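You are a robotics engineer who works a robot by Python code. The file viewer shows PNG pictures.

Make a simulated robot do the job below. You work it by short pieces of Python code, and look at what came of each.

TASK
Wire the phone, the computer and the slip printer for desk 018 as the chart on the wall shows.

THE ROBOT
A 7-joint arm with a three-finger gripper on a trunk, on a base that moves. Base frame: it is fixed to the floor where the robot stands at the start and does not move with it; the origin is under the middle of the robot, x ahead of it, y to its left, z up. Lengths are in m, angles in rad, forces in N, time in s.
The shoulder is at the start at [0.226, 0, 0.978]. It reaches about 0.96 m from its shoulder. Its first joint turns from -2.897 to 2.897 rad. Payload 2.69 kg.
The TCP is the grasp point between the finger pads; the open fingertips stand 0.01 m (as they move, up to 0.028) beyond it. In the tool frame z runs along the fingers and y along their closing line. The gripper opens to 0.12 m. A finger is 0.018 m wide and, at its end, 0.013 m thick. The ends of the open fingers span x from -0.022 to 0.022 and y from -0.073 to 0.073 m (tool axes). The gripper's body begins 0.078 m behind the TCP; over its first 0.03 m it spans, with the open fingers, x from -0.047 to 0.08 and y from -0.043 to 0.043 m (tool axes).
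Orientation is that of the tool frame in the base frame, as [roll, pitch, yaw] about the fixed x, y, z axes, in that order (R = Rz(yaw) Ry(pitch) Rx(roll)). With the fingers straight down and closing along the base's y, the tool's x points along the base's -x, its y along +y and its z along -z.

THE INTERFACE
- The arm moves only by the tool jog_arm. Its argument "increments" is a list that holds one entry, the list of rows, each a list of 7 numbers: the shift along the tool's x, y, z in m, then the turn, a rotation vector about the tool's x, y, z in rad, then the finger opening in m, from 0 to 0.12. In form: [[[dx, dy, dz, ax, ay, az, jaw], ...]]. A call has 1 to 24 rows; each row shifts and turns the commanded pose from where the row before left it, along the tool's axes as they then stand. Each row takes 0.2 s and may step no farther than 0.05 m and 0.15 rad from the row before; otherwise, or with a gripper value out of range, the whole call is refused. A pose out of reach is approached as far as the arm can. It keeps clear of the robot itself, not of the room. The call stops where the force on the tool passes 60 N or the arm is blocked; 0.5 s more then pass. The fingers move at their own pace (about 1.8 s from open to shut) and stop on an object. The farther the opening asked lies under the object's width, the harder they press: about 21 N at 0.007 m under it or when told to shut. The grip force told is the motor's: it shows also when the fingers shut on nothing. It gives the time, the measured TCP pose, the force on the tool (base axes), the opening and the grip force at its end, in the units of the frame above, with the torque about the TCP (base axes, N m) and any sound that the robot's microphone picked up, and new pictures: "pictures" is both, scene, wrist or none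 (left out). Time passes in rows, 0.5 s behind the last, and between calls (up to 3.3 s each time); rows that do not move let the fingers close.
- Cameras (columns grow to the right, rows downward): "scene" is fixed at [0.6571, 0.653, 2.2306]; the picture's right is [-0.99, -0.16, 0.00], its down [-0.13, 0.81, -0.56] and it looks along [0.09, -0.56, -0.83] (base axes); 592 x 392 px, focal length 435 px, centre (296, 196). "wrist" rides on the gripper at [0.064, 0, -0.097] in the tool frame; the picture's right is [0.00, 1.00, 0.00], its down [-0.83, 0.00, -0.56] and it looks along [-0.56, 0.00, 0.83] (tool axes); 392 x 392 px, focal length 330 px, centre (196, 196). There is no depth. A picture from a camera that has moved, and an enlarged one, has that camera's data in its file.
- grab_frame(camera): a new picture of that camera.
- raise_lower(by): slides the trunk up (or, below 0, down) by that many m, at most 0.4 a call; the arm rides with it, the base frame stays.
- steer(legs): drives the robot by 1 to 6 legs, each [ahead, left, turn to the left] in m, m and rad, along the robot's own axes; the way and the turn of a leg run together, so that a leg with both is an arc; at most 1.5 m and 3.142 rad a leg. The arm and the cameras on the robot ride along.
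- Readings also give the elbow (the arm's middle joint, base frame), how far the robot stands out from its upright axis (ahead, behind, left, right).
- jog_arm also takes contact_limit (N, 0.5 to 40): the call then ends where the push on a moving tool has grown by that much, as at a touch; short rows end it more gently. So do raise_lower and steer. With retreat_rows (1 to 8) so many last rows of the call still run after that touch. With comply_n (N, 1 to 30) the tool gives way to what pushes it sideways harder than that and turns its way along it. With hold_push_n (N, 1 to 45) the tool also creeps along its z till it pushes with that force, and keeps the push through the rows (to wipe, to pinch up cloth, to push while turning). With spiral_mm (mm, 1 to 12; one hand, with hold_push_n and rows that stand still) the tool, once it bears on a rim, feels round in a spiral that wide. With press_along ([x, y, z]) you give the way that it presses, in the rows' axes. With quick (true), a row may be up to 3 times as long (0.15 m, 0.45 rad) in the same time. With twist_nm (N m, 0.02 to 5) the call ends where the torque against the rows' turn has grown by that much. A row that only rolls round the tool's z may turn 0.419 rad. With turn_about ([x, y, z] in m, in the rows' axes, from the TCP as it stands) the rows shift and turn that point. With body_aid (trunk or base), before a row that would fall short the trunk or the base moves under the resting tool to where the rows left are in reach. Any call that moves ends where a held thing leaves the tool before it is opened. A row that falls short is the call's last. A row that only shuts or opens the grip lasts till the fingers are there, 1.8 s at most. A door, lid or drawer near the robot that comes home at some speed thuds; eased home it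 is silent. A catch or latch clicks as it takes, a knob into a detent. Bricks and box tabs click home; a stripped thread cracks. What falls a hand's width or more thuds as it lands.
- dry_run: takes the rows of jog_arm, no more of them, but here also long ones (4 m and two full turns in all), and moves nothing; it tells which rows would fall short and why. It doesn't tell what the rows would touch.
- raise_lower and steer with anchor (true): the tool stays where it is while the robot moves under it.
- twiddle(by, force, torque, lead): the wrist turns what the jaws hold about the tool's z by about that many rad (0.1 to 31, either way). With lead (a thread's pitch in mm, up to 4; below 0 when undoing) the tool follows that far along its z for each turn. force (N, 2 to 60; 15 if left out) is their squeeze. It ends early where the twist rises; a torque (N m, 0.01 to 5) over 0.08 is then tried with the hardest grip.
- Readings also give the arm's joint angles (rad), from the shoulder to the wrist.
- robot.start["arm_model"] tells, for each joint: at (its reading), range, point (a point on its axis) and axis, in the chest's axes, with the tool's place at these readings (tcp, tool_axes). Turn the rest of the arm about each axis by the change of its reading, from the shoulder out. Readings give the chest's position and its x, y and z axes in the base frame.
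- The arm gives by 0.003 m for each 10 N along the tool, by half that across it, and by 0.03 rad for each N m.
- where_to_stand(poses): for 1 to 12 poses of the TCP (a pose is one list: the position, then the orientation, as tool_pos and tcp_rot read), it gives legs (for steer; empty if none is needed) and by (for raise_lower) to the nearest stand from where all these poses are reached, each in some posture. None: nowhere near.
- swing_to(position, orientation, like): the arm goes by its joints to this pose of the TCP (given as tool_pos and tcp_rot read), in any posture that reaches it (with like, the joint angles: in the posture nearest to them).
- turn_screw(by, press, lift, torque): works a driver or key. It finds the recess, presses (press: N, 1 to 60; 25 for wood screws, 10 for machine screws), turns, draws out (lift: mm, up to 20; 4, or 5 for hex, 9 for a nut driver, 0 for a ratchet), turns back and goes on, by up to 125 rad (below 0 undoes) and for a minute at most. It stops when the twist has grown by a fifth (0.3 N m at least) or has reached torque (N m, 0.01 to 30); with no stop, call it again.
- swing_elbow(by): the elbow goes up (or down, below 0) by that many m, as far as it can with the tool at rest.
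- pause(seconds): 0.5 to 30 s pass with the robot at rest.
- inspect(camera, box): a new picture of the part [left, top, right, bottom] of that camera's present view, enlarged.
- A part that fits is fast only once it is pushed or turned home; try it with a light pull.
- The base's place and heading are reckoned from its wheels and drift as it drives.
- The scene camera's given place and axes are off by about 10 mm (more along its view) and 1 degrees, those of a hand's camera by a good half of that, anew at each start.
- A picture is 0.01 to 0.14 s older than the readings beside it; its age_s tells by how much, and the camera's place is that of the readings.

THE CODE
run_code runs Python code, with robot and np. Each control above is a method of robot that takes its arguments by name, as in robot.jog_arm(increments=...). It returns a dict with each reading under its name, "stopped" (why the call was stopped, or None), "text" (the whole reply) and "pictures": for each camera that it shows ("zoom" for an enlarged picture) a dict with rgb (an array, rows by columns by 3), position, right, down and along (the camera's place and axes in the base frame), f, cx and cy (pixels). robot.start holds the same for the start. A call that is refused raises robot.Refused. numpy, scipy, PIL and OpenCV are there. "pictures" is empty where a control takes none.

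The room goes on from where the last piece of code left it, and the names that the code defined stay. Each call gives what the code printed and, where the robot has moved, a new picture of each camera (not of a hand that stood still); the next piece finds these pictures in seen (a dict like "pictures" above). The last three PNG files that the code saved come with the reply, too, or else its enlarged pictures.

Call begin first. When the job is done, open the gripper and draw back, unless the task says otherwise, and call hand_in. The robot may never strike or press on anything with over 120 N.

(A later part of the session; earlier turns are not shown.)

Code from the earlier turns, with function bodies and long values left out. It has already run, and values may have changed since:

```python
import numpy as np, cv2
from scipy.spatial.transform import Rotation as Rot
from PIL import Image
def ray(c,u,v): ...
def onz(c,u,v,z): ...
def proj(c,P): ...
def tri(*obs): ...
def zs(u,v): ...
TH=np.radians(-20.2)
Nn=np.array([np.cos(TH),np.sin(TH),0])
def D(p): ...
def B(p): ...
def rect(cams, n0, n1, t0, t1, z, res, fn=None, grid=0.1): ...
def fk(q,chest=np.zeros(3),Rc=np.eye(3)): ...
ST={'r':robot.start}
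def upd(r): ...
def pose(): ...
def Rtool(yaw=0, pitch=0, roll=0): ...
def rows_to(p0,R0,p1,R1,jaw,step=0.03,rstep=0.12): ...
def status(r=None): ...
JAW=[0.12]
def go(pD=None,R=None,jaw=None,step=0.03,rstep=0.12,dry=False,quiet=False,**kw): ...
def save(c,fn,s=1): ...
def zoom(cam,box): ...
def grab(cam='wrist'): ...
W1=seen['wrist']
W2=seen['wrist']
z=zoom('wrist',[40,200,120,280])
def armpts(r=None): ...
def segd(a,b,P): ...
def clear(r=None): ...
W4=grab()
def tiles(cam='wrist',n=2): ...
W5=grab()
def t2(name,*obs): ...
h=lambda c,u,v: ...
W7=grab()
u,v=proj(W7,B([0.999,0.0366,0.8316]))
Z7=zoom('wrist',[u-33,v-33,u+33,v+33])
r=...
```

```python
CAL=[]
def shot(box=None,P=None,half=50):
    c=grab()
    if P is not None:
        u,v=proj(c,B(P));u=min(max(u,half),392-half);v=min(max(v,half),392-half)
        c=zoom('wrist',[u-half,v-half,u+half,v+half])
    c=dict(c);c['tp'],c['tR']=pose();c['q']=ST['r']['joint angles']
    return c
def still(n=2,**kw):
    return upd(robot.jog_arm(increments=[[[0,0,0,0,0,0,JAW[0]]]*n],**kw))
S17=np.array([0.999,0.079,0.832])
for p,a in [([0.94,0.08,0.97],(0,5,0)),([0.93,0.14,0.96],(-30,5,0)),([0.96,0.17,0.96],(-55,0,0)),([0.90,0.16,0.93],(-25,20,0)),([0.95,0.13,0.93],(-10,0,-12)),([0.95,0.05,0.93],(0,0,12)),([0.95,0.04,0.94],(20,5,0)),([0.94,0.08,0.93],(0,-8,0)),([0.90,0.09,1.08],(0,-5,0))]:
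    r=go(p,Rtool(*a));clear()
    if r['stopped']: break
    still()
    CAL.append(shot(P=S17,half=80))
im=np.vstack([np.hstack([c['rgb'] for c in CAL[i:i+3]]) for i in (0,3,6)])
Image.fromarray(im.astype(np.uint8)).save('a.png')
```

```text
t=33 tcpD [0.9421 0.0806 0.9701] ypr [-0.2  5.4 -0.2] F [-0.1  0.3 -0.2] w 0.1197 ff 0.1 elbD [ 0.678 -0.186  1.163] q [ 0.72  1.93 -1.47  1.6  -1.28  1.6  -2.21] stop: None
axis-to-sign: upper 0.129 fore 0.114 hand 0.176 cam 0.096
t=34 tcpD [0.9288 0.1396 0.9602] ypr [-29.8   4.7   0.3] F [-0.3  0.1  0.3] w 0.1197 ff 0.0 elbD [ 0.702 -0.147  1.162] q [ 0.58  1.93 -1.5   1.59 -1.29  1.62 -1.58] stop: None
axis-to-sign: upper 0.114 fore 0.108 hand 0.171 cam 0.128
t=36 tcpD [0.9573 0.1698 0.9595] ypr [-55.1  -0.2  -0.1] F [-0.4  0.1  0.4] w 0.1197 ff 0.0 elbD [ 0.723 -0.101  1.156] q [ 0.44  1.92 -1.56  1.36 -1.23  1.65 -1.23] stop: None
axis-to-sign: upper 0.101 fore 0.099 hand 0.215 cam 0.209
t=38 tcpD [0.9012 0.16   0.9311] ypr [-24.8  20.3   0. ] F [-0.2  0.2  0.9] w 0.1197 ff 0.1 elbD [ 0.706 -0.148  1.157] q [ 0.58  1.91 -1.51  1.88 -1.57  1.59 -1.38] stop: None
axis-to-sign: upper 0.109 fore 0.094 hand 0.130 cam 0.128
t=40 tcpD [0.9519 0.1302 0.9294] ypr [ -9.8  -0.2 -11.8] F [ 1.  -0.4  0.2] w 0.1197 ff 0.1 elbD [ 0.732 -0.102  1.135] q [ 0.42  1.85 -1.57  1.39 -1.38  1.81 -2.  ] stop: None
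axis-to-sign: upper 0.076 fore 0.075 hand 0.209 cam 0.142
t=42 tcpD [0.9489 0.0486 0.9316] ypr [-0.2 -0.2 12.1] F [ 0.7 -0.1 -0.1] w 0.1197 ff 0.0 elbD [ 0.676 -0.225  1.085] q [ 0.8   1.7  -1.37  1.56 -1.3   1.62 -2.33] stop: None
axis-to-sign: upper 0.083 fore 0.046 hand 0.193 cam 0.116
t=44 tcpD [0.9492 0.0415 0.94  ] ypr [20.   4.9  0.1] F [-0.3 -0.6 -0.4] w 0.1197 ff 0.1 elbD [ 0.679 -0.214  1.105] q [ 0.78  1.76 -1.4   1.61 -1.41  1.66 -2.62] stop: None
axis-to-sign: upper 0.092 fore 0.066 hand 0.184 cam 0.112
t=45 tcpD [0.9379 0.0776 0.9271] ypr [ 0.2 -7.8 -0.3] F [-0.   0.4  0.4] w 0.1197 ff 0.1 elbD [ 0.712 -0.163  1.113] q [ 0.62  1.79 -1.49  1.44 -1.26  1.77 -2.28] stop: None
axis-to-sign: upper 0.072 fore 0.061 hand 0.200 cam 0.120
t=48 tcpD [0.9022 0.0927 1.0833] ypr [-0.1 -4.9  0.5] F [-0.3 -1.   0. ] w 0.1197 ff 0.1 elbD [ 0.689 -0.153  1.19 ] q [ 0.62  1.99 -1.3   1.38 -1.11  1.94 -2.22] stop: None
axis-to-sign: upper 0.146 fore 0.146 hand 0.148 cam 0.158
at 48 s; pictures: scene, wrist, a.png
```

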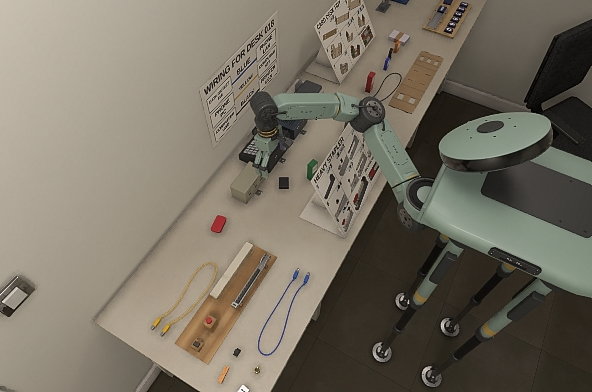

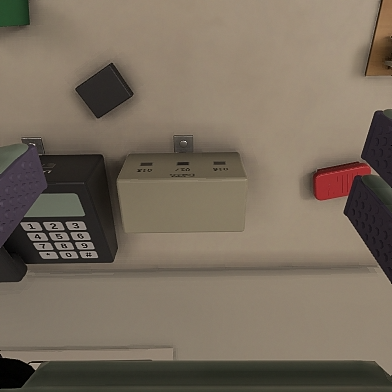

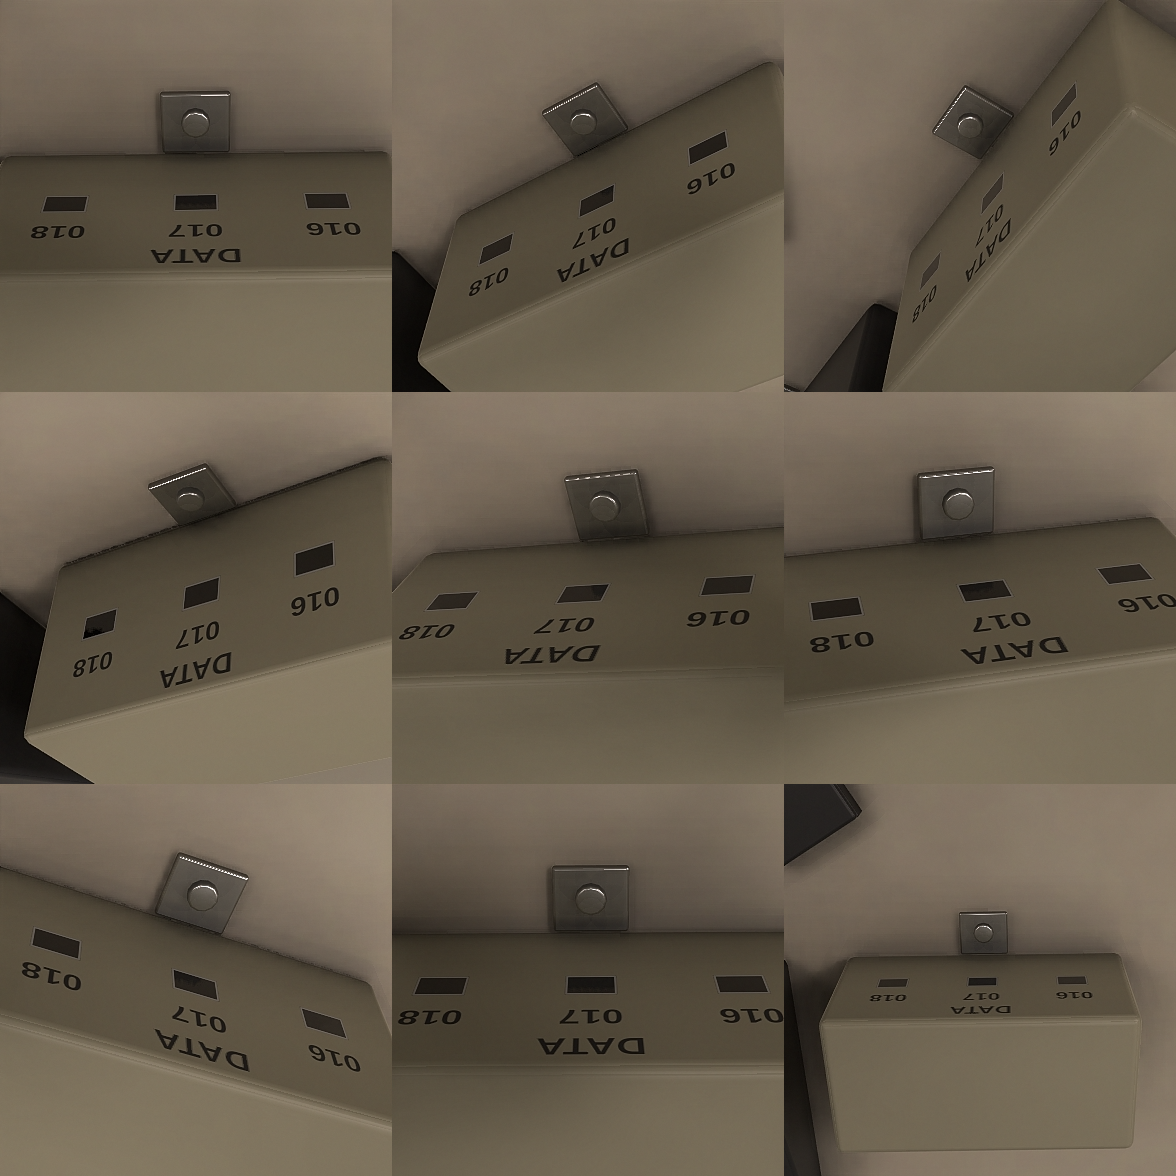

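```python
import os
print(sorted(os.listdir('.'))[:30])
a=Image.open('006_zoom.png');print(a.size,a.info.keys())
z=zoom('scene',[290,80,430,240])
b=Image.fromarray(z['rgb'].astype(np.uint8))
A=np.array(a.convert('RGB')).astype(int);Bb=np.array(b).astype(int)
d=np.clip(np.abs(A-Bb)*3,0,255)
Image.fromarray(np.vstack([Bb,d]).astype(np.uint8)).save('a.png')
```

```text
['.link', '.mark', '.new', '.shown', 'a.png', 'map.png', 'now.json', 'pics', 'printed.txt']
Traceback (most recent call last):
  File "code19", line 4, in <module>
    a=Image.open('006_zoom.png');print(a.size,a.info.keys())
FileNotFoundError: [Errno 2] No such file or directory: '006_zoom.png'
at 48 s; pictures: none, as the robot has not moved
```

```python
print(sorted(os.listdir('pics'))[:12])
a=Image.open('pics/006_zoom.png');print(a.size,a.info.keys())
z=zoom('scene',[290,80,430,240])
b=Image.fromarray(z['rgb'].astype(np.uint8))
A=np.array(a.convert('RGB')).astype(int);Bb=np.array(b).astype(int)
d=np.clip(np.abs(A-Bb)*3,0,255)
Image.fromarray(np.vstack([Bb,d]).astype(np.uint8)).save('a.png')
```

```text
['000_scene.json', '000_scene.png', '000_wrist.json', '000_wrist.png', '001_scene.json', '001_scene.png', '001_wrist.json', '001_wrist.png', '002_zoom.json', '002_zoom.png', '003_zoom.json', '003_zoom.png']
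(592, 392) dict_keys([])
at 48 s; pictures: a.png
```

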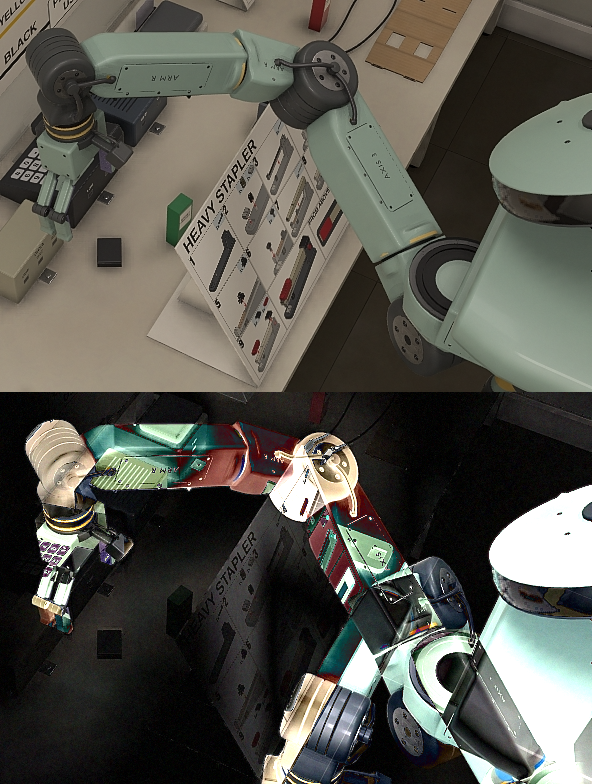

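```python
from scipy.optimize import least_squares
obs=[[(65,204),(196,202.5),(327,201),(196,123)],[(496,248),(597,200),(708,147),(582,124)],[(930,271),(992,192),(1064,104),(969,126)],
[(100,624),(201,593),(314,559),(190,501)],[(452,601),(583,593),(727,585),(602,507)],[(835,608),(985,590),(1124,574),(958,505)],
[(56,943),(195,984),(324,1023),(202,896)],[(441,985.5),(591,985),(742,984),(591,900)],[(893,983),(982,981.5),(1071,980),(983,934)]]
obs=np.array(obs,float)%392
def corr(c,x):
    M=np.stack([c['right'],c['down'],c['along']],1)
    U,_,Vt=np.linalg.svd(M);M=U@Vt
    M2=M@Rot.from_rotvec(x[:3]).as_matrix()
    d=dict(c);d['position']=np.array(c['position'])+M@x[3:6];d['right'],d['down'],d['along']=M2.T
    if len(x)>6: d['f']=c['f']*(1+x[6])
    return d
def res(x,nx=6):
    P=x[nx:].reshape(-1,3);o=[]
    for c,ob in zip(CAL,obs):
        cc=corr(c,x[:nx])
        for Pi,uv in zip(P,ob): o+=list(proj(cc,Pi)-uv)
    return np.array(o)
P0=np.array([B([0.999,0.0366,0.832]),B([0.999,0.079,0.832]),B([0.999,0.121,0.832]),B([0.985,0.079,0.8])])
for nx in (6,7):
    s=least_squares(res,np.r_[np.zeros(nx),P0.ravel()],args=(nx,),x_scale=0.001)
    print(s.x[:nx],np.sqrt(np.mean(s.fun**2)));print(np.array([D(p) for p in s.x[nx:].reshape(-1,3)]))
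    cov=np.linalg.inv(s.jac.T@s.jac)*np.mean(s.fun**2);print('sd',np.sqrt(np.diag(cov))[:nx+3])
    if nx==6: XC=s.x[:6].copy();print(np.round(s.fun.reshape(9,-1),1))
for c in CAL[:3]:
    print(c['tR'].T@(c['position']-c['tp']),c['tR'].T@c['along'],c['tR'].T@c['right'])
```

```text
[-0.0002 -0.0066  0.0144  0.0023  0.0061  0.0003] 1.3391530796728046
[[1.0033 0.0385 0.8386]
 [1.0031 0.0801 0.8389]
 [1.0031 0.1215 0.8392]
 [0.9913 0.0799 0.8066]]
sd [0.0022 0.0023 0.0041 0.0007 0.0007 0.0012 0.0004 0.0004 0.0006]
[[-0.4 -1.9 -0.2 -2.2 -0.2 -1.9 -1.3 -1. ]
 [-0.7  0.  -0.6 -0.7 -0.5 -0.7 -0.1 -1.9]
 [-1.5  1.4 -1.3  2.5 -1.4  1.5 -1.5  1.9]
 [ 1.4  0.6  1.6  0.6  1.   0.7  0.4  0.9]
 [ 1.8 -0.9  1.8 -0.7  1.8 -0.7  2.6 -0.8]
 [ 1.8 -0.4  1.2 -0.2  2.3 -0.4  1.7 -0.3]
 [-2.9  0.8 -2.9  1.  -3.7  0.6 -2.6  1.6]
 [ 0.1  0.6  0.4  0.1 -0.4  0.7 -0.4  0.3]
 [ 0.4 -0.2  0.9 -0.2  0.9  0.3  0.5 -0.7]]
[-0.0032 -0.0054  0.0141  0.0019  0.0053  0.0065 -0.0274] 1.323969474133026
[[1.003  0.0383 0.8388]
 [1.0029 0.08   0.8388]
 [1.003  0.1215 0.8391]
 [0.9911 0.0798 0.8066]]
sd [0.0032 0.0025 0.0041 0.0008 0.0009 0.0048 0.0207 0.0005 0.0004 0.0007]
[ 0.063  -0.001  -0.0976] [-0.5555  0.0049  0.8314] [ 0.0059  0.9999 -0.0019]
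[ 0.0627 -0.0003 -0.0965] [-0.555   0.0039  0.8319] [ 0.0051  1.     -0.0012]
[ 0.0632  0.0009 -0.0957] [-0.5559  0.0041  0.8312] [0.0081 0.9999 0.0005]
at 48 s; pictures: none, as the robot has not moved
```

```python
def C(c): return corr(c,XC)
# camera in tool frame (given mount, averaged), then corrected
pc=np.mean([c['tR'].T@(c['position']-c['tp']) for c in CAL],0)
Mc=Rot.from_matrix([c['tR'].T@np.stack([c['right'],c['down'],c['along']],1) for c in CAL]).mean().as_matrix()
print(pc,Mc)
def toolpose(c):
    M=Rot.from_matrix(np.stack([c['right'],c['down'],c['along']],1)).as_matrix()
    R=M@Mc.T;return np.array(c['position'])-R@pc,R
def intool(c):
    d=dict(c);d['position']=pc.copy();d['right'],d['down'],d['along']=Mc.T
    return corr(d,XC)
t2('sign top-left',(C(W1),181,283),(C(W2),100.5,225))
t2('g3',h(C(W4),232,194),h(C(W5),631,207));t2('g2',h(C(W4),236,144),h(C(W5),646,158))
t2('handset',h(C(W4),151,453),h(C(W5),482,459))
t2('LAN',h(C(W4),275,402),h(C(W5),571,409));t2('PC',h(C(W4),192,402),h(C(W5),489,410))
SIGN=np.array([[0.61+(0.762-0.61)*a, t, 0.80+(1.068-0.80)*a] for a in np.linspace(0,1,30) for t in np.linspace(-0.33,0.10,44)])
def clr(r=None):
    p,R=armpts(r);cam=p[7]+R@np.array([0.08,0,-0.11])
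    return min(segd(p[1],p[3],SIGN),segd(p[3],p[5],SIGN)),min(segd(p[5],p[7],SIGN),np.linalg.norm(SIGN-cam,axis=1).min())
class Halt(Exception): pass
def guard(lim=0.115):
    a,b=clr()
    if a<lim and ST['r']['joint angles'][1]<2.08:
        upd(robot.swing_elbow(by=0.1));a,b=clr()
    if a<0.085 or b<0.065:
        status();clear();raise Halt('near the sign')
    return a,b
def sgo(pD=None,R=None,jaw=None,seg=0.05,rseg=0.3,step=0.025,**kw):
    p0,R0=pose();p0=D(p0)
    p1=p0 if pD is None else np.array(pD,float);R1=R0 if R is None else R
    rv=Rot.from_matrix(R0.T@R1).as_rotvec();L=np.linalg.norm(p1-p0);A=np.linalg.norm(rv)
    s=0;m=[9,9]
    while s<1-1e-9:
        a,b=guard();m=np.minimum(m,[a,b])
        k=1 if a<0.18 else 2
        ds=1/max(1,L/(seg*k),A/(rseg*k))
        s=1 if s+ds*1.2>=1 else s+ds
        r=go(p0+(p1-p0)*s,R0@Rot.from_rotvec(rv*s).as_matrix(),jaw=jaw,step=step,quiet=True,**kw)
        if r['stopped']: raise Halt(r['stopped'])
        if 'out of reach' in r['text']: print('short:',[l for l in r['text'].split('\n') if 'reach' in l])
    m=np.minimum(m,clr());guard();status();print('  min clear arm %.3f hand %.3f'%tuple(m));return ST['r']
sgo([0.85,0.3,1.08],Rtool(0,0))
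sgo([0.55,0.45,1.05],Rtool(60,0))
```

```text
[ 0.0631 -0.0001 -0.0969] [[ 0.0046 -0.8311 -0.5561]
 [ 1.      0.0038  0.0026]
 [-0.0001 -0.5561  0.8311]]
sign top-left [0.76   0.0953 1.0618] [ 0.  -0.1 -0.   0.1]
g3 [ 0.862  -0.0778  0.8937] [ 0.   1.3  0.2 -1.3]
g2 [ 0.8391 -0.0735  0.8925] [ 0.1  1.4  0.2 -1.4]
handset [ 1.0107 -0.1437  0.8898] [-0.   0.2  0.  -0.2]
LAN [ 1.0046 -0.0778  0.8366] [-0.   0.6  0.  -0.6]
PC [ 1.0041 -0.1327  0.8373] [-0.   0.8  0.  -0.8]
t=52 tcpD [0.8506 0.3007 1.0795] ypr [0.1 0.3 0. ] F [0.3 0.2 0.1] w 0.1197 ff 0.2 elbD [ 0.719 -0.018  1.209] q [ 0.19  2.06 -1.4   1.34 -1.12  1.82 -1.88] stop: None
  min clear arm 0.142 hand 0.136
t=59 tcpD [0.5477 0.4486 1.0495] ypr [60.1  0.1  0.1] F [0.2 0.3 0.4] w 0.1197 ff 0.1 elbD [0.697 0.131 1.195] q [-0.29  2.   -1.28  1.68 -1.1   1.78 -2.09] stop: None
  min clear arm 0.133 hand 0.220
at 59 s; pictures: scene, wrist
```

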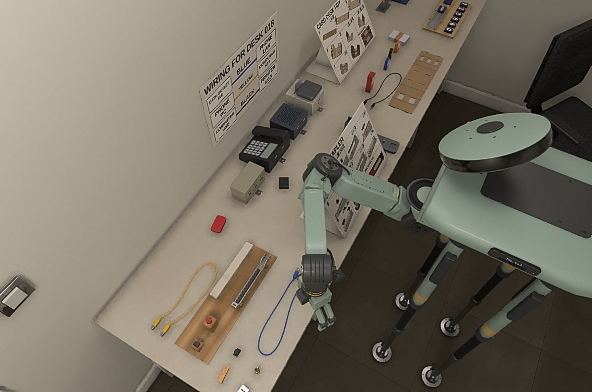

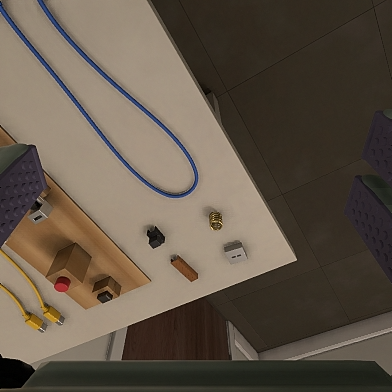

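```python
sgo([0.45,0.45,1.05],Rtool(100,0))
c=C(grab())
for uv in [(0,0),(392,0),(392,350),(200,350),(200,100)]: print(D(onz(c,*uv,0)))
```

```text
t=62 tcpD [0.4508 0.4502 1.0483] ypr [99.8 -0.1 -0. ] F [ 0.6  0.5 -0.7] w 0.1197 ff 0.0 elbD [0.678 0.186 1.185] q [-0.47  1.96 -1.22  1.76 -1.11  1.82 -2.51] stop: None
  min clear arm 0.142 hand 0.385
[1.0275 0.5435 0.    ]
[-0.1322  0.3617  0.    ]
[-1.0163  2.0825  0.    ]
[0.1402 2.2596 0.    ]
[0.3877 0.7485 0.    ]
at 62 s; pictures: scene, wrist
```

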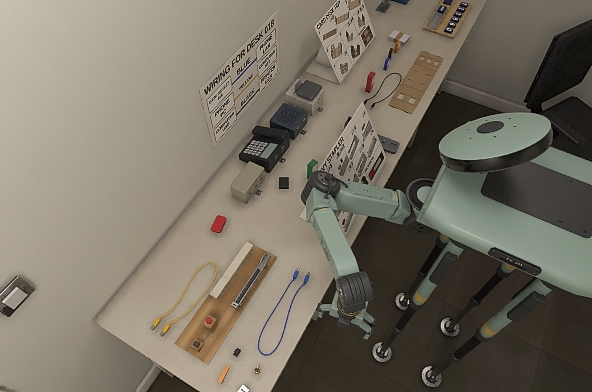

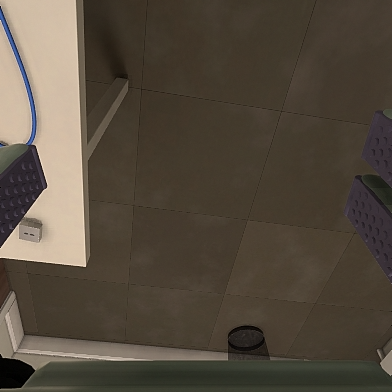

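```python
def base(): 
    x,y,hd=ST['r']['robot x, y, heading'];return np.r_[D([x,y,0])[:2],np.degrees(hd-TH)]
sgo([0.75,0.3,1.05],Rtool(0,0))
r=upd(robot.steer(legs=[[0,0.38,0]]));status();clear();print(base())
sgo([0.68,0.36,0.97],Rtool(-90,0))
```

```text
t=69 tcpD [0.7504 0.2989 1.0508] ypr [-0.3  0.1 -0.1] F [-0.5  1.   0.7] w 0.1197 ff 0.0 elbD [ 0.72  -0.053  1.195] q [ 0.29  2.02 -1.27  1.72 -1.07  1.77 -1.57] stop: None
  min clear arm 0.124 hand 0.198
t=72 tcpD [0.7442 0.6707 1.051 ] ypr [-0.4  0.2 -0.2] F [ 1.  -0.2 -0.5] w 0.1197 ff 0.1 elbD [0.71  0.322 1.198] q [ 0.29  2.02 -1.27  1.72 -1.08  1.77 -1.57] stop: None
axis-to-sign: upper 0.262 fore 0.262 hand 0.571 cam 0.587
[0.1709 0.3739 0.6048]
t=78 tcpD [0.6798 0.3595 0.9719] ypr [-90.    0.1   0. ] F [ 0.9 -0.3 -0.2] w 0.1197 ff 0.0 elbD [0.494 0.055 1.158] q [ 1.38  1.88 -1.09  2.38 -1.01  1.66 -0.46] stop: None
  min clear arm 0.182 hand 0.262
at 78 s; pictures: scene, wrist
```

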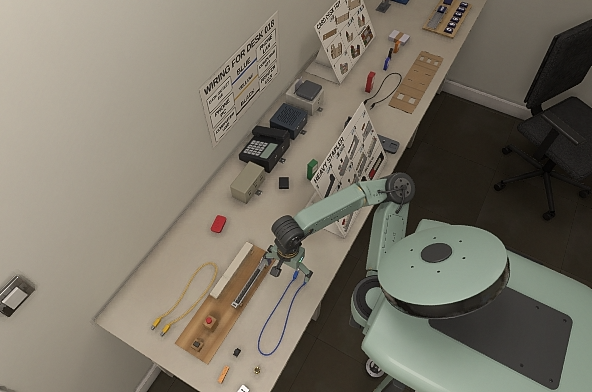

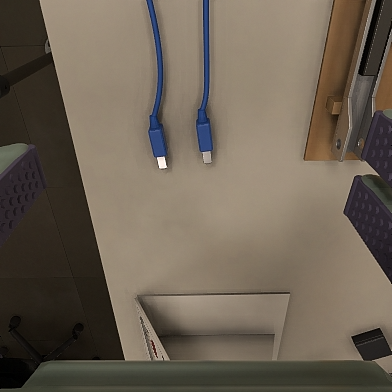

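```python
Wb0=C(grab())
print(D(onz(Wb0,158,143,0.81)),D(onz(Wb0,205,136,0.81)))
sgo([0.67,0.32,0.88],Rtool(-90,0));still()
Zb1=C(shot(P=[0.67,0.30,0.807],half=60));save(Zb1,'a.png',2)
sgo([0.66,0.30,0.88],Rtool(0,5));still()
Zb2=C(shot(P=[0.67,0.30,0.807],half=60));save(Zb2,'b.png',2)
```

```text
[0.6499 0.2987 0.81  ] [0.6904 0.3046 0.81  ]
t=79 tcpD [0.6672 0.3211 0.8786] ypr [-89.9  -0.2   0. ] F [-0.6 -0.1 -0.1] w 0.1197 ff 0.0 elbD [0.457 0.028 1.1  ] q [ 1.5   1.74 -1.33  2.51 -1.27  1.58 -0.54] stop: None
  min clear arm 0.203 hand 0.221
short: ['out of reach, approached as far as the arm can: row 3 (row 3: joint 4 at its end (1 is at the shoulder); short by 0.003 m and 0.087 rad)']
t=83 tcpD [0.6616 0.3013 0.8812] ypr [-10.9   4.3   0.8] F [ 0.4 -0.2  0.3] w 0.1197 ff 0.0 elbD [0.427 0.019 1.052] q [ 1.58  1.59 -1.26  2.56 -1.36  1.69 -1.95] stop: None
  min clear arm 0.202 hand 0.202
at 84 s; pictures: scene, wrist, a.png, b.png
```

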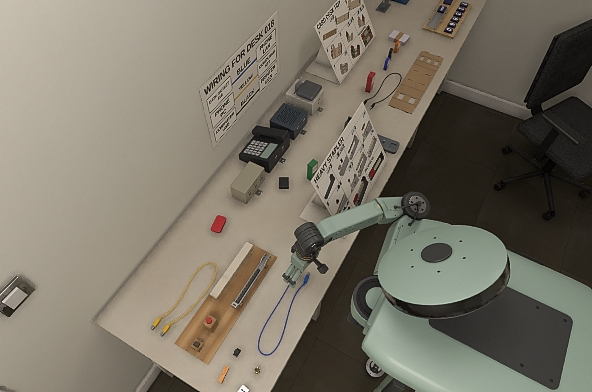

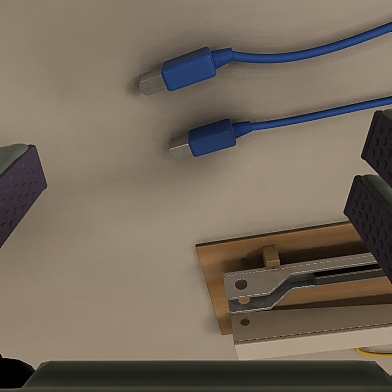

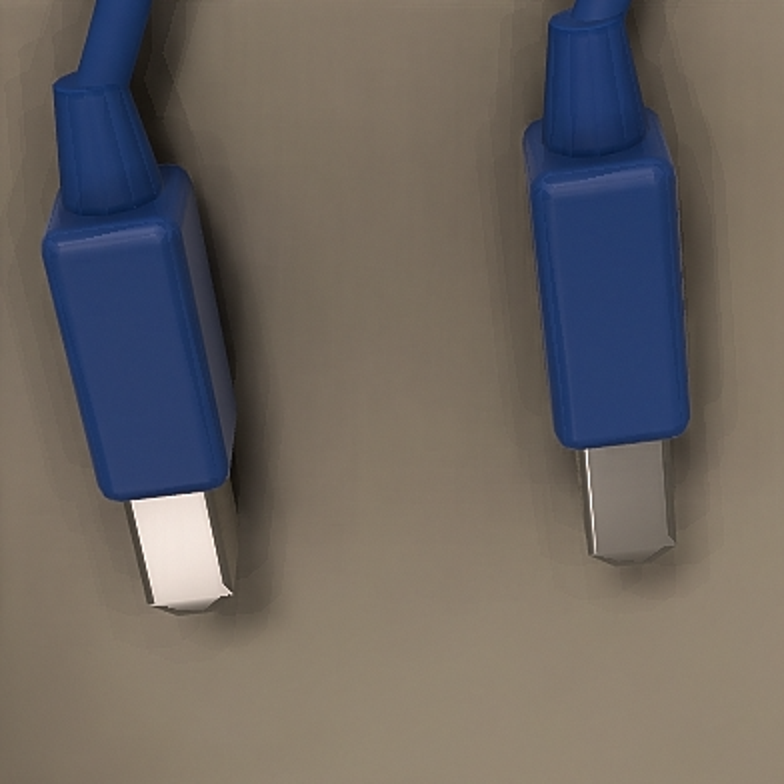

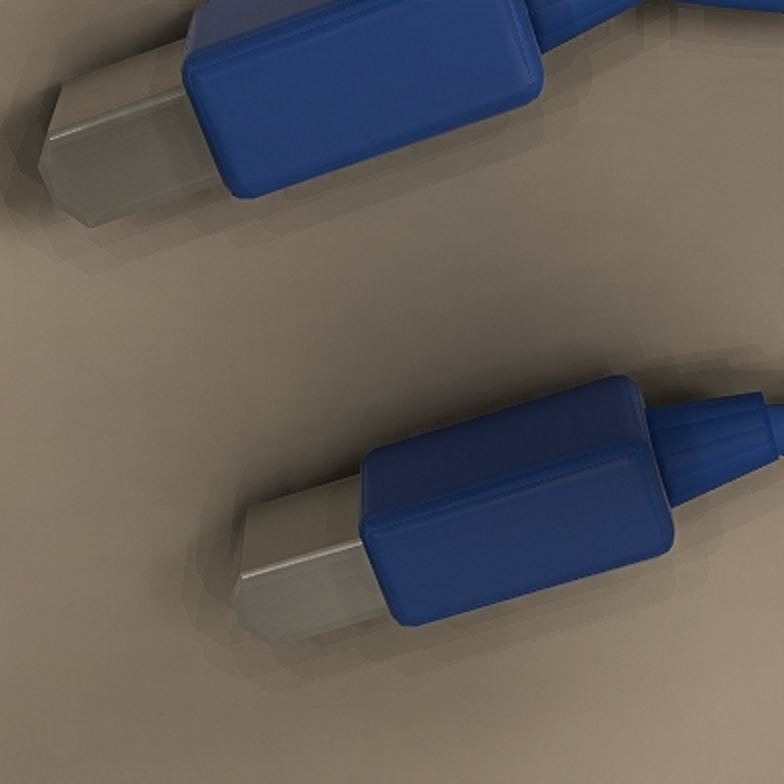

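```python
def onn(c,u,v,n):
    p,d=ray(c,u,v);return D(p+d*(n-p@Nn)/(d@Nn))
Z7c=C(Z7)
for uv in [(135,186),(276,184),(279,254),(132,256)]: print('socket inner',onn(Z7c,*uv,1.003))
def boxpts(x0,x1,w,hh):
    return np.array([[x,sy*w/2,sz*hh/2] for x in (x0,x1) for sy in (-1,1) for sz in (-1,1)])
EDG=[(0,1),(2,3),(0,2),(1,3),(4,5),(6,7),(4,6),(5,7),(0,4),(1,5),(2,6),(3,7)]
t2('nose top near tip',h(Zb1,593,554),h(Zb2,243,576))
t2('nose top far tip',h(Zb1,675,545),h(Zb2,272,643))
t2('A nose top near tip',h(Zb1,150,604),h(Zb2,50,139))
t2('A nose top far tip',h(Zb1,231,594),h(Zb2,92,226))
t2('B body front far',h(Zb1,688,430),h(Zb2,408,624))
t2('B body rear far',h(Zb1,672,174),h(Zb2,670,545))
t2('B body front near',h(Zb1,558,445),h(Zb2,365,530))
t2('B body rear near',h(Zb1,533,188),h(Zb2,642,443))
for uv in [(243,576),(247,502)]: print(onn(Zb2,uv[0]/2,uv[1]/2,0.686))
```

```text
socket inner [1.003  0.032  0.8347]
socket inner [1.003  0.0447 0.8346]
socket inner [1.003  0.0448 0.8435]
socket inner [1.003  0.032  0.8436]
nose top near tip [0.6872 0.2843 0.817 ] [-6.1 -7.9 -5.1  8.8]
nose top far tip [0.6943 0.285  0.8169] [-6.2 -8.  -5.   8.7]
A nose top near tip [0.6482 0.2793 0.8168] [-6.4 -7.4 -5.9 10.2]
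A nose top far tip [0.6554 0.2804 0.8167] [-6.8 -8.  -6.1 10.6]
B body front far [0.6943 0.297  0.8181] [-7.3 -9.1 -5.8  9.7]
B body rear far [0.6912 0.3198 0.8187] [ -9.4 -11.3  -7.5  11.6]
B body front near [0.6838 0.2957 0.8189] [-5.5 -6.9 -4.6  7.6]
B body rear near [0.6806 0.3189 0.8198] [-8.3 -9.8 -6.9 10.4]
[0.686  0.2854 0.8164]
[0.686  0.2852 0.8032]
at 84 s; pictures: none, as the robot has not moved
```

```python
sgo([0.70,0.28,0.95],Rtool(-40,0))
r=upd(robot.steer(legs=[[-0.08,-0.08,0]],anchor=True));status();clear();print(base())
sgo([0.68,0.21,0.90],Rtool(-90,0),jaw=0.016)
still(6);status()
c=grab();save(c,'a.png',2)
u,v=proj(seen['scene'],B([0.68,0.21,0.93]));zoom('scene',[u-45,v-30,u+45,v+30]);
```

```text
t=85 tcpD [0.7025 0.2797 0.9515] ypr [-40.2   0.2  -0.1] F [-0.1  1.2 -1.2] w 0.1197 ff 0.0 elbD [0.443 0.033 1.134] q [ 1.53  1.82 -1.18  2.3  -1.13  1.68 -1.59] stop: None
  min clear arm 0.203 hand 0.181
t=88 tcpD [0.7018 0.2831 0.9522] ypr [-39.9   0.3  -0.3] F [-0.1  0.9  0.7] w 0.1197 ff 0.1 elbD [0.48  0.002 1.157] q [ 1.18  1.9  -1.31  2.11 -1.16  1.62 -1.45] stop: None
axis-to-sign: upper 0.292 fore 0.196 hand 0.183 cam 0.257
[0.0875 0.2975 0.4903]
t=91 tcpD [0.6803 0.2084 0.8973] ypr [-89.8  -0.   -0.1] F [-0.4 -0.  -0.4] w 0.0164 ff 0.2 elbD [ 0.414 -0.03   1.14 ] q [ 1.4   1.87 -1.42  2.2  -1.24  1.52 -0.75] stop: None
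  min clear arm 0.150 hand 0.109
t=92 tcpD [0.6802 0.2084 0.8973] ypr [-89.8  -0.   -0.1] F [ 0.4 -0.2 -0.1] w 0.0164 ff 0.0 elbD [ 0.414 -0.03   1.14 ] q [ 1.4   1.87 -1.42  2.2  -1.24  1.52 -0.75] stop: None
at 92 s; pictures: scene, wrist, a.png
```

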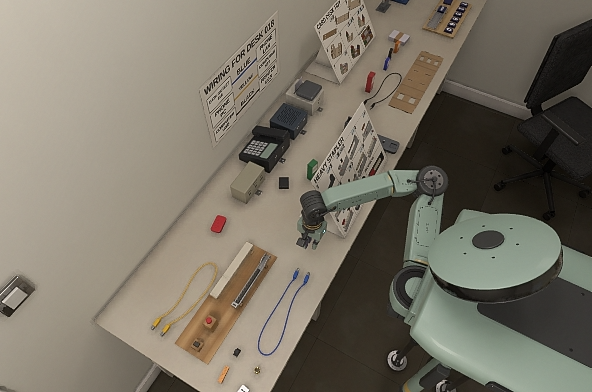

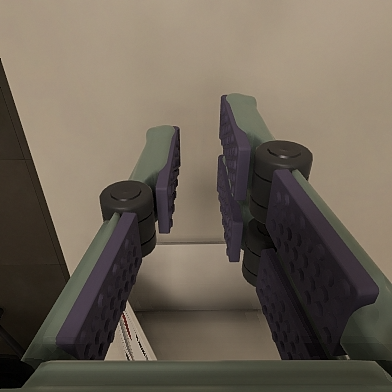

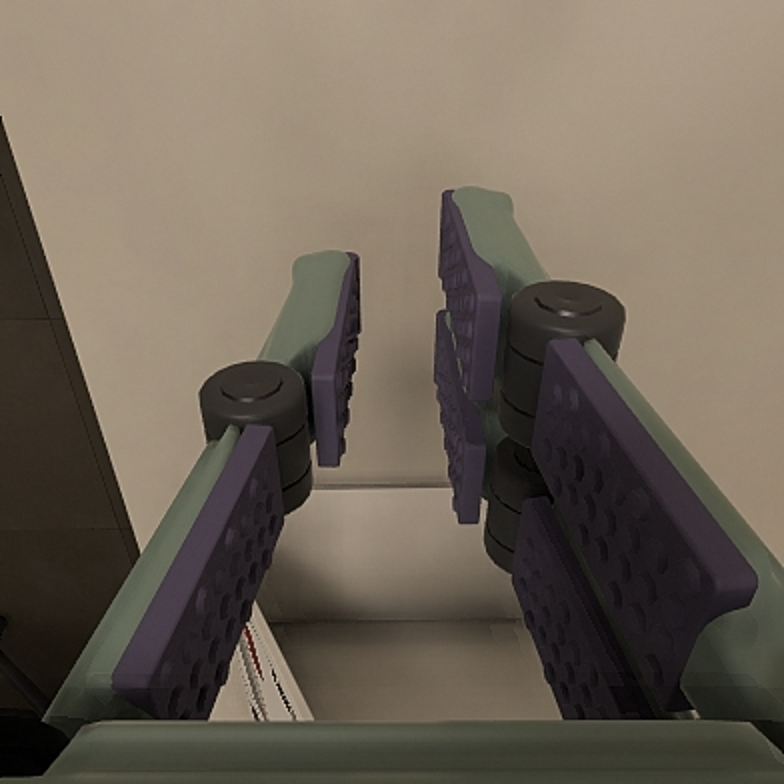

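```python
ct=intool(c)
tips=[((358,254),0.009,-0.0082),((358,322),-0.009,-0.0082),((443,190),0.022,0.0082),((441,280),0.004,0.0082),((438,311),-0.004,0.0082),((436,375),-0.022,0.0082)]
for uv,x,y in tips:
    p,d=ray(ct,uv[0]/2,uv[1]/2);print(x,y,p+d*(x-p[0])/d[0])
FT=c
sgo([0.68,0.21,0.85],Rtool(-90,0))
r=go([0.68,0.21,0.81],step=0.004,contact_limit=2.0)
print(r['text'])
r=still(3);status()
```

```text
0.009 -0.0082 [ 0.009  -0.0046  0.0211]
-0.009 -0.0082 [-0.009  -0.0055  0.0273]
0.022 0.0082 [0.022  0.0113 0.0184]
0.004 0.0082 [0.004  0.0115 0.0197]
-0.004 0.0082 [-0.004   0.0113  0.0222]
-0.022 0.0082 [-0.022   0.0116  0.026 ]
t=93 tcpD [0.6784 0.2117 0.8508] ypr [-89.8   0.1  -0.3] F [0.9 0.7 0.1] w 0.0164 ff 0.0 elbD [ 0.418 -0.036  1.119] q [ 1.39  1.82 -1.53  2.24 -1.34  1.45 -0.72] stop: None
  min clear arm 0.136 hand 0.109
t=95 tcpD [0.6814 0.2116 0.8281] ypr [-89.8  -0.   -0.1] F [-1.   0.7  1.7] w 0.0164 ff 0.2 elbD [ 0.424 -0.038  1.112] q [ 1.37  1.8  -1.58  2.23 -1.4   1.42 -0.71] stop: stopped in row 8: the force on the tool changed by as much as was asked; the commanded pose now lies on the row's line, as far along as the tool got
t: 94.8
tool_pos: [0.7126, -0.0367, 0.8281]
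tcp_rot: [-3.139, 0.0, 1.222]
wrist_force: [-0.7, 1.0, 1.7]
wrist_torque: [0.05, -0.03, -0.03]
width: 0.0164
finger_force: 0.2
joint angles: [1.37, 1.799, -1.585, 2.234, -1.398, 1.422, -0.714]
elbow: [0.3849, -0.1818, 1.1116]
joints allow a turn about the tool's z of: [2.618, -2.269]
trunk travel left (down, up): [-0.607, 0.006]
robot x, y, heading: [0.1847, 0.2489, -0.344]
stands out: [0.643, 0.306, 0.306, 0.411]
chest position: [0.3053, 0.2048, 1.0304]
chest axes: [[0.9426, -0.3339, 0.0001], [0.3339, 0.9426, 0.0], [-0.0001, 0.0001, 1.0]]
stopped in row 8: the force on the tool changed by as much as was asked; the commanded pose now lies on the row's line, as far along as the tool got
t=96 tcpD [0.6814 0.2116 0.8281] ypr [-89.8  -0.   -0.1] F [ 1.1 -0.6  1.6] w 0.0164 ff 0.0 elbD [ 0.424 -0.038  1.112] q [ 1.37  1.8  -1.58  2.23 -1.4   1.42 -0.71] stop: None
at 96 s; pictures: scene, wrist
```

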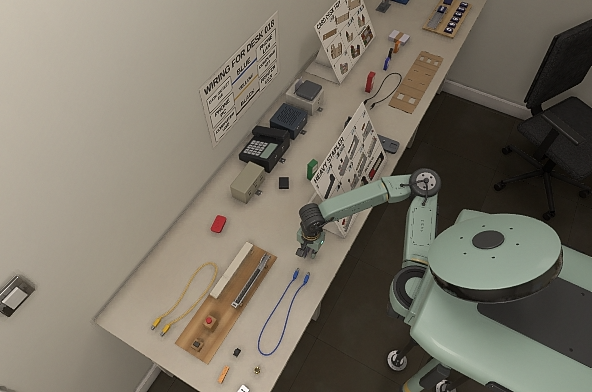

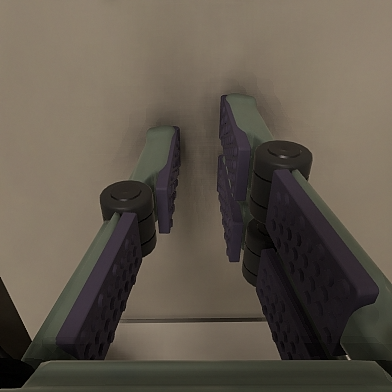

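```python
sgo([0.68,0.22,0.88],Rtool(-90,0))
def raw(c):
    M=np.stack([c['right'],c['down'],c['along']],1)@Rot.from_rotvec(XC0[:3]).as_matrix().T
    d=dict(c);d['position']=c['position']-M@XC0[3:6];d['right'],d['down'],d['along']=M.T;return d
XC0=XC.copy();Rb1,Rb2=raw(Zb1),raw(Zb2)
pl=[((593,554),(243,576)),((675,545),(272,643)),((150,604),(50,139)),((231,594),(92,226))]
def res2(x,full=False):
    xc=x[:6];P=x[6:18].reshape(4,3);Pp=x[18:30].reshape(4,3);wp,zt,hw=x[30:33];dv=x[33:].reshape(-1,3)
    o=[]
    for k,(c,ob) in enumerate(zip(CAL,obs)):
        cc=corr(c,xc)
        for Pi,uv in zip(P,ob): o+=list((proj(cc,Pi+dv[k])-uv)/0.7)
    for Pi,(a,b) in zip(Pp,pl):
        o+=list((proj(corr(Rb1,xc),Pi+dv[9])-np.array(a)/2)/1.0)+list((proj(corr(Rb2,xc),Pi+dv[10])-np.array(b)/2)/1.0)
    d=dict(FT);d['position']=pc.copy();d['right'],d['down'],d['along']=Mc.T;d=corr(d,xc)
    for (uv,_,y),xx in zip(tips,[wp,-wp,0.013+wp,0.013-wp,-0.013+wp,-0.013-wp]):
        o+=list((proj(d,[xx,np.sign(y)*hw,zt])-np.array(uv)/2)/1.5)
    o+=[(zt-0.027)/0.0015]+list(dv.ravel()/0.0006)+list(xc[:3]/0.01)+list(xc[3:]/0.005)
    return np.array(o)
x0=np.r_[XC0,P0.ravel(),np.array([B([0.67,0.284,0.817])]*4).ravel(),0.008,0.027,0.008,np.zeros(33)]
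s=least_squares(res2,x0,x_scale=0.001)
print(s.x[:6],s.x[30:33],np.sqrt(np.mean(s.fun**2)));print(np.array([D(p) for p in s.x[6:30].reshape(-1,3)]));print(np.array([D(v) for v in s.x[33:].reshape(-1,3)])*1000);print(s.fun[88:100])
```

```text
t=96 tcpD [0.6801 0.2202 0.8796] ypr [-90.3   0.1   0. ] F [0.  0.2 0.1] w 0.0164 ff 0.0 elbD [ 0.421 -0.031  1.135] q [ 1.38  1.86 -1.46  2.22 -1.27  1.48 -0.7 ] stop: None
  min clear arm 0.126 hand 0.111
[-0.0026  0.0021 -0.0018 -0.0017  0.0045 -0.0022] [0.0085 0.0268 0.0087] 0.5927925461279343
[[1.0033 0.036  0.8378]
 [1.0024 0.0781 0.8378]
 [1.0017 0.12   0.8379]
 [0.9905 0.0776 0.8052]
 [0.6863 0.282  0.8128]
 [0.6936 0.2829 0.8126]
 [0.6461 0.2764 0.813 ]
 [0.6534 0.2775 0.8128]]
[[ 0.3696 -0.2975  0.1444]
 [ 0.1346  0.1137 -0.2747]
 [-0.3719  1.2448 -0.8616]
 [-0.2747 -0.3041  0.154 ]
 [ 0.1167 -1.1234  0.6696]
 [-0.2014 -0.3941 -0.3852]
 [-0.3312  0.317   0.2649]
 [-0.0258  0.1998  0.3387]
 [ 0.584   0.2437 -0.05  ]
 [ 0.0894 -0.0953  0.1149]
 [-0.0894  0.0953 -0.1149]]
[-0.6377 -0.2999 -0.039   1.6631  0.3103  0.0415 -0.4235 -2.5881 -0.08   -0.0913 -0.5511  0.8115]
at 97 s; pictures: scene, wrist
```

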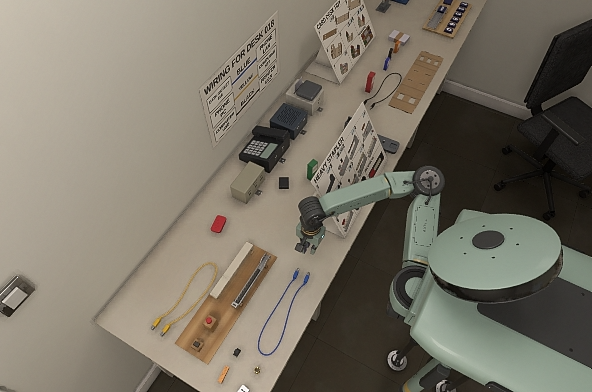

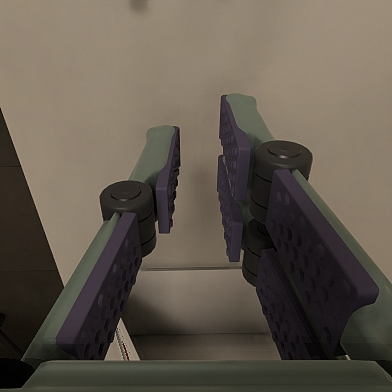

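```python
XC=s.x[:6].copy()
def top(c,n,t,z,half=0.04,fn='a.png',res=0.0001,ret=False):
    out=rect([c],n-half,n+half,t-half,t+half,z,res,grid=0)
    n1=n+half;t1=t+half
    for a in np.arange(np.ceil((n-half)/0.01)*0.01,n1,0.01):
        y=int(round((n1-a)/res));cv2.putText(out,'%.2f'%a,(2,y+4),0,0.4,(255,255,0),1)
        for b in np.arange(np.ceil((t-half)/0.01)*0.01,t1,0.01):
            cv2.drawMarker(out,(int(round((t1-b)/res)),y),(0,255,255),cv2.MARKER_CROSS,7,1)
    for b in np.arange(np.ceil((t-half)/0.01)*0.01,t1,0.01):
        cv2.putText(out,'%.2f'%b,(int(round((t1-b)/res))-15,12),0,0.4,(255,255,0),1)
    if fn: Image.fromarray(out).save(fn)
    ST['top']=(n1,t1,res)
    if ret: return out
def tp(x,y):
    n1,t1,res=ST['top'];return np.array([n1-y*res,t1-x*res])
sgo([0.67,0.30,0.88],Rtool(-90,0),jaw=0.09);still(4)
Zb3=C(shot(P=[0.67,0.30,0.807],half=75))
top(Zb3,0.67,0.30,0.8145)
```

```text
t=98 tcpD [0.6696 0.3007 0.8824] ypr [-90.1  -0.2   0.1] F [ 0.  -0.9  0.6] w 0.0904 ff 0.1 elbD [ 0.475 -0.004  1.15 ] q [ 1.2   1.9  -1.45  2.28 -1.24  1.44 -0.48] stop: None
  min clear arm 0.151 hand 0.120
at 99 s; pictures: scene, wrist, a.png
```

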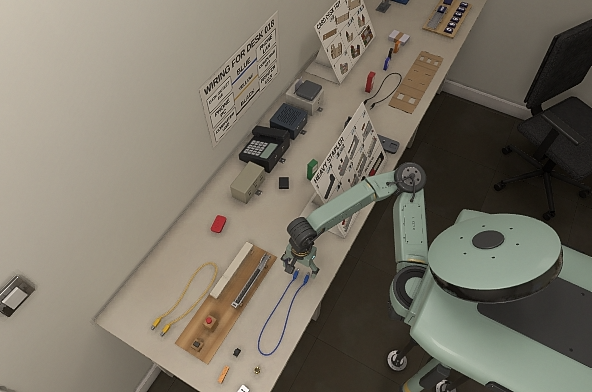

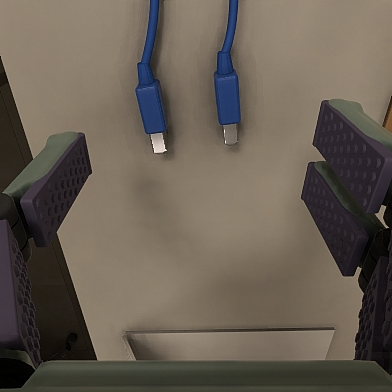

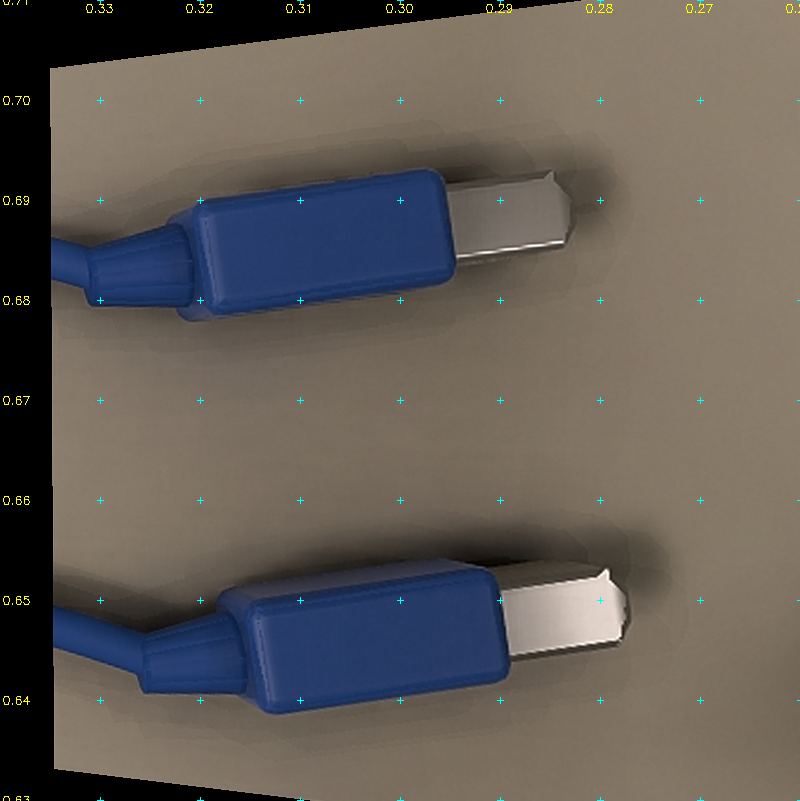

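```python
def hv(yaw): a=np.radians(yaw);return np.array([np.cos(a),np.sin(a),0]),np.array([-np.sin(a),np.cos(a),0])
def fine(pD,R=None,tol=0.0008,it=2,**kw):
    for k in range(it):
        r=go(pD,R,quiet=True,**kw)
        if r['stopped']: break
        if np.linalg.norm(D(r['tool_pos'])-pD)<tol: break
    status();return ST['r']
pB=np.array([0.6860,0.3073,0]);yB=-82.5
f_,l_=hv(yB)
p=pB+l_*0.011
go(p+[0,0,0.86],Rtool(yB),jaw=0.04);still(5)
r=go(p+[0,0,0.838],Rtool(yB),step=0.008)
r=go(p+[0,0,0.82],Rtool(yB),step=0.003,contact_limit=2.0)
zt=D(r['tool_pos'])[2]
fine(p+[0,0,zt+0.0105],Rtool(yB))
c=C(shot(P=[0.68,0.305,0.807],half=70));save(c,'a.png',2)
```

```text
t=100 tcpD [0.696  0.3066 0.8576] ypr [-82.3  -0.   -0.7] F [-0.2  0.3  0.1] w 0.0418 ff 1.3 elbD [0.5   0.005 1.132] q [ 1.12  1.86 -1.53  2.2  -1.31  1.44 -0.62] stop: None
t=102 tcpD [0.6982 0.3097 0.84  ] ypr [-82.3   0.3   0.1] F [-0.2  0.   0.8] w 0.0396 ff 0.2 elbD [0.508 0.009 1.126] q [ 1.1   1.84 -1.57  2.22 -1.36  1.41 -0.6 ] stop: None
t=104 tcpD [0.6996 0.3083 0.8277] ypr [-82.3   0.1   0.2] F [ 1.4 -0.1  1.5] w 0.0396 ff 0.0 elbD [0.508 0.008 1.12 ] q [ 1.1   1.83 -1.6   2.21 -1.38  1.4  -0.6 ] stop: stopped in row 6: the force on the tool changed by as much as was asked; the commanded pose now lies on the row's line, as far along as the tool got
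t=105 tcpD [0.6981 0.3068 0.8365] ypr [-82.4  -0.2  -0.3] F [-0.1 -0.4  0.2] w 0.0396 ff 0.0 elbD [0.504 0.005 1.126] q [ 1.11  1.83 -1.58  2.21 -1.36  1.41 -0.61] stop: None
at 105 s; pictures: scene, wrist, a.png
```

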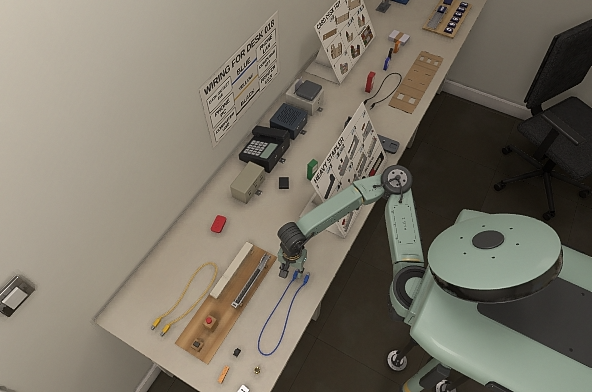

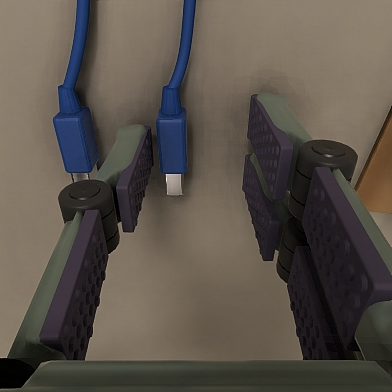

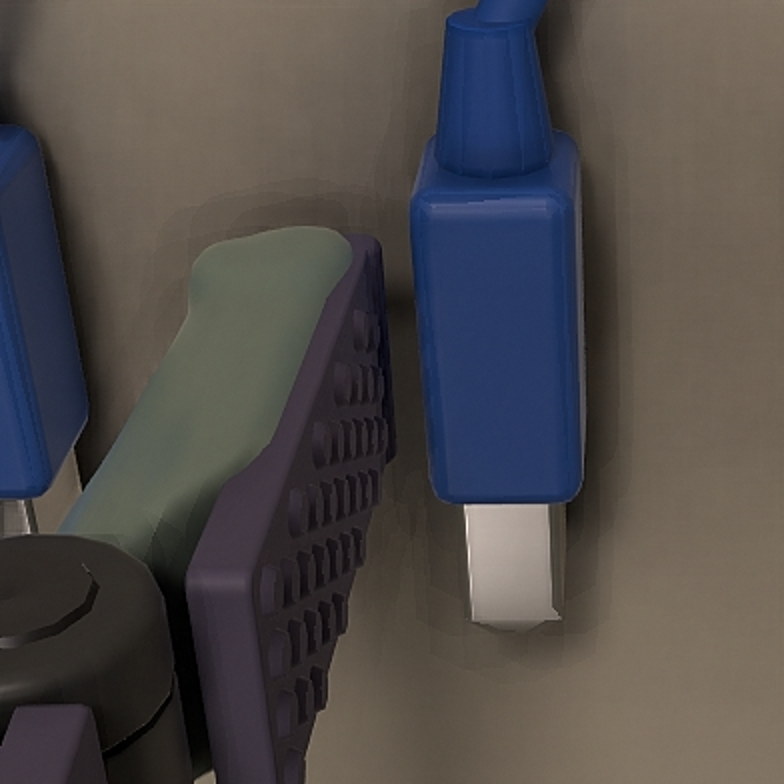

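```python
def rel(*ds,jaw=None,**kw):
    # rows in tool axes, mm (3) + optional degrees (3)
    if jaw is not None: JAW[0]=jaw
    rows=[]
    for d in ds:
        d=list(d)+[0]*(6-len(d))
        rows.append([float(x)/1000 for x in d[:3]]+[float(np.radians(x)) for x in d[3:]]+[JAW[0]])
    r=upd(robot.jog_arm(increments=[rows],**kw));status();return r
def arcrows(sgn,gap,up0,w=11.5,h0=10.5,a1=92,extra=3):
    Rr=np.hypot(w,h0);a=np.linspace(np.arctan2(h0,w),np.radians(a1),9)
    y=-Rr*np.cos(a);z=Rr*np.sin(a)
    rows=[(0,sgn*gap/2,-up0),(0,sgn*gap/2,0),(0,sgn*0.7,0)]+[(0,sgn*dy,-dz*0.85) for dy,dz in zip(np.diff(y),np.diff(z))]+[(0,sgn*extra/2,0.5)]*2
    return rows
rel(*arcrows(1,2.7,1.0))
c=C(shot(P=[0.695,0.305,0.807],half=80));save(c,'a.png',2)
```

```text
t=108 tcpD [0.7164 0.3092 0.8424] ypr [-82.4  -0.1  -0.3] F [-0.7  0.5  0.1] w 0.0396 ff 0.2 elbD [0.513 0.013 1.125] q [ 1.07  1.83 -1.58  2.15 -1.35  1.42 -0.63] stop: None
at 108 s; pictures: scene, wrist, a.png
```

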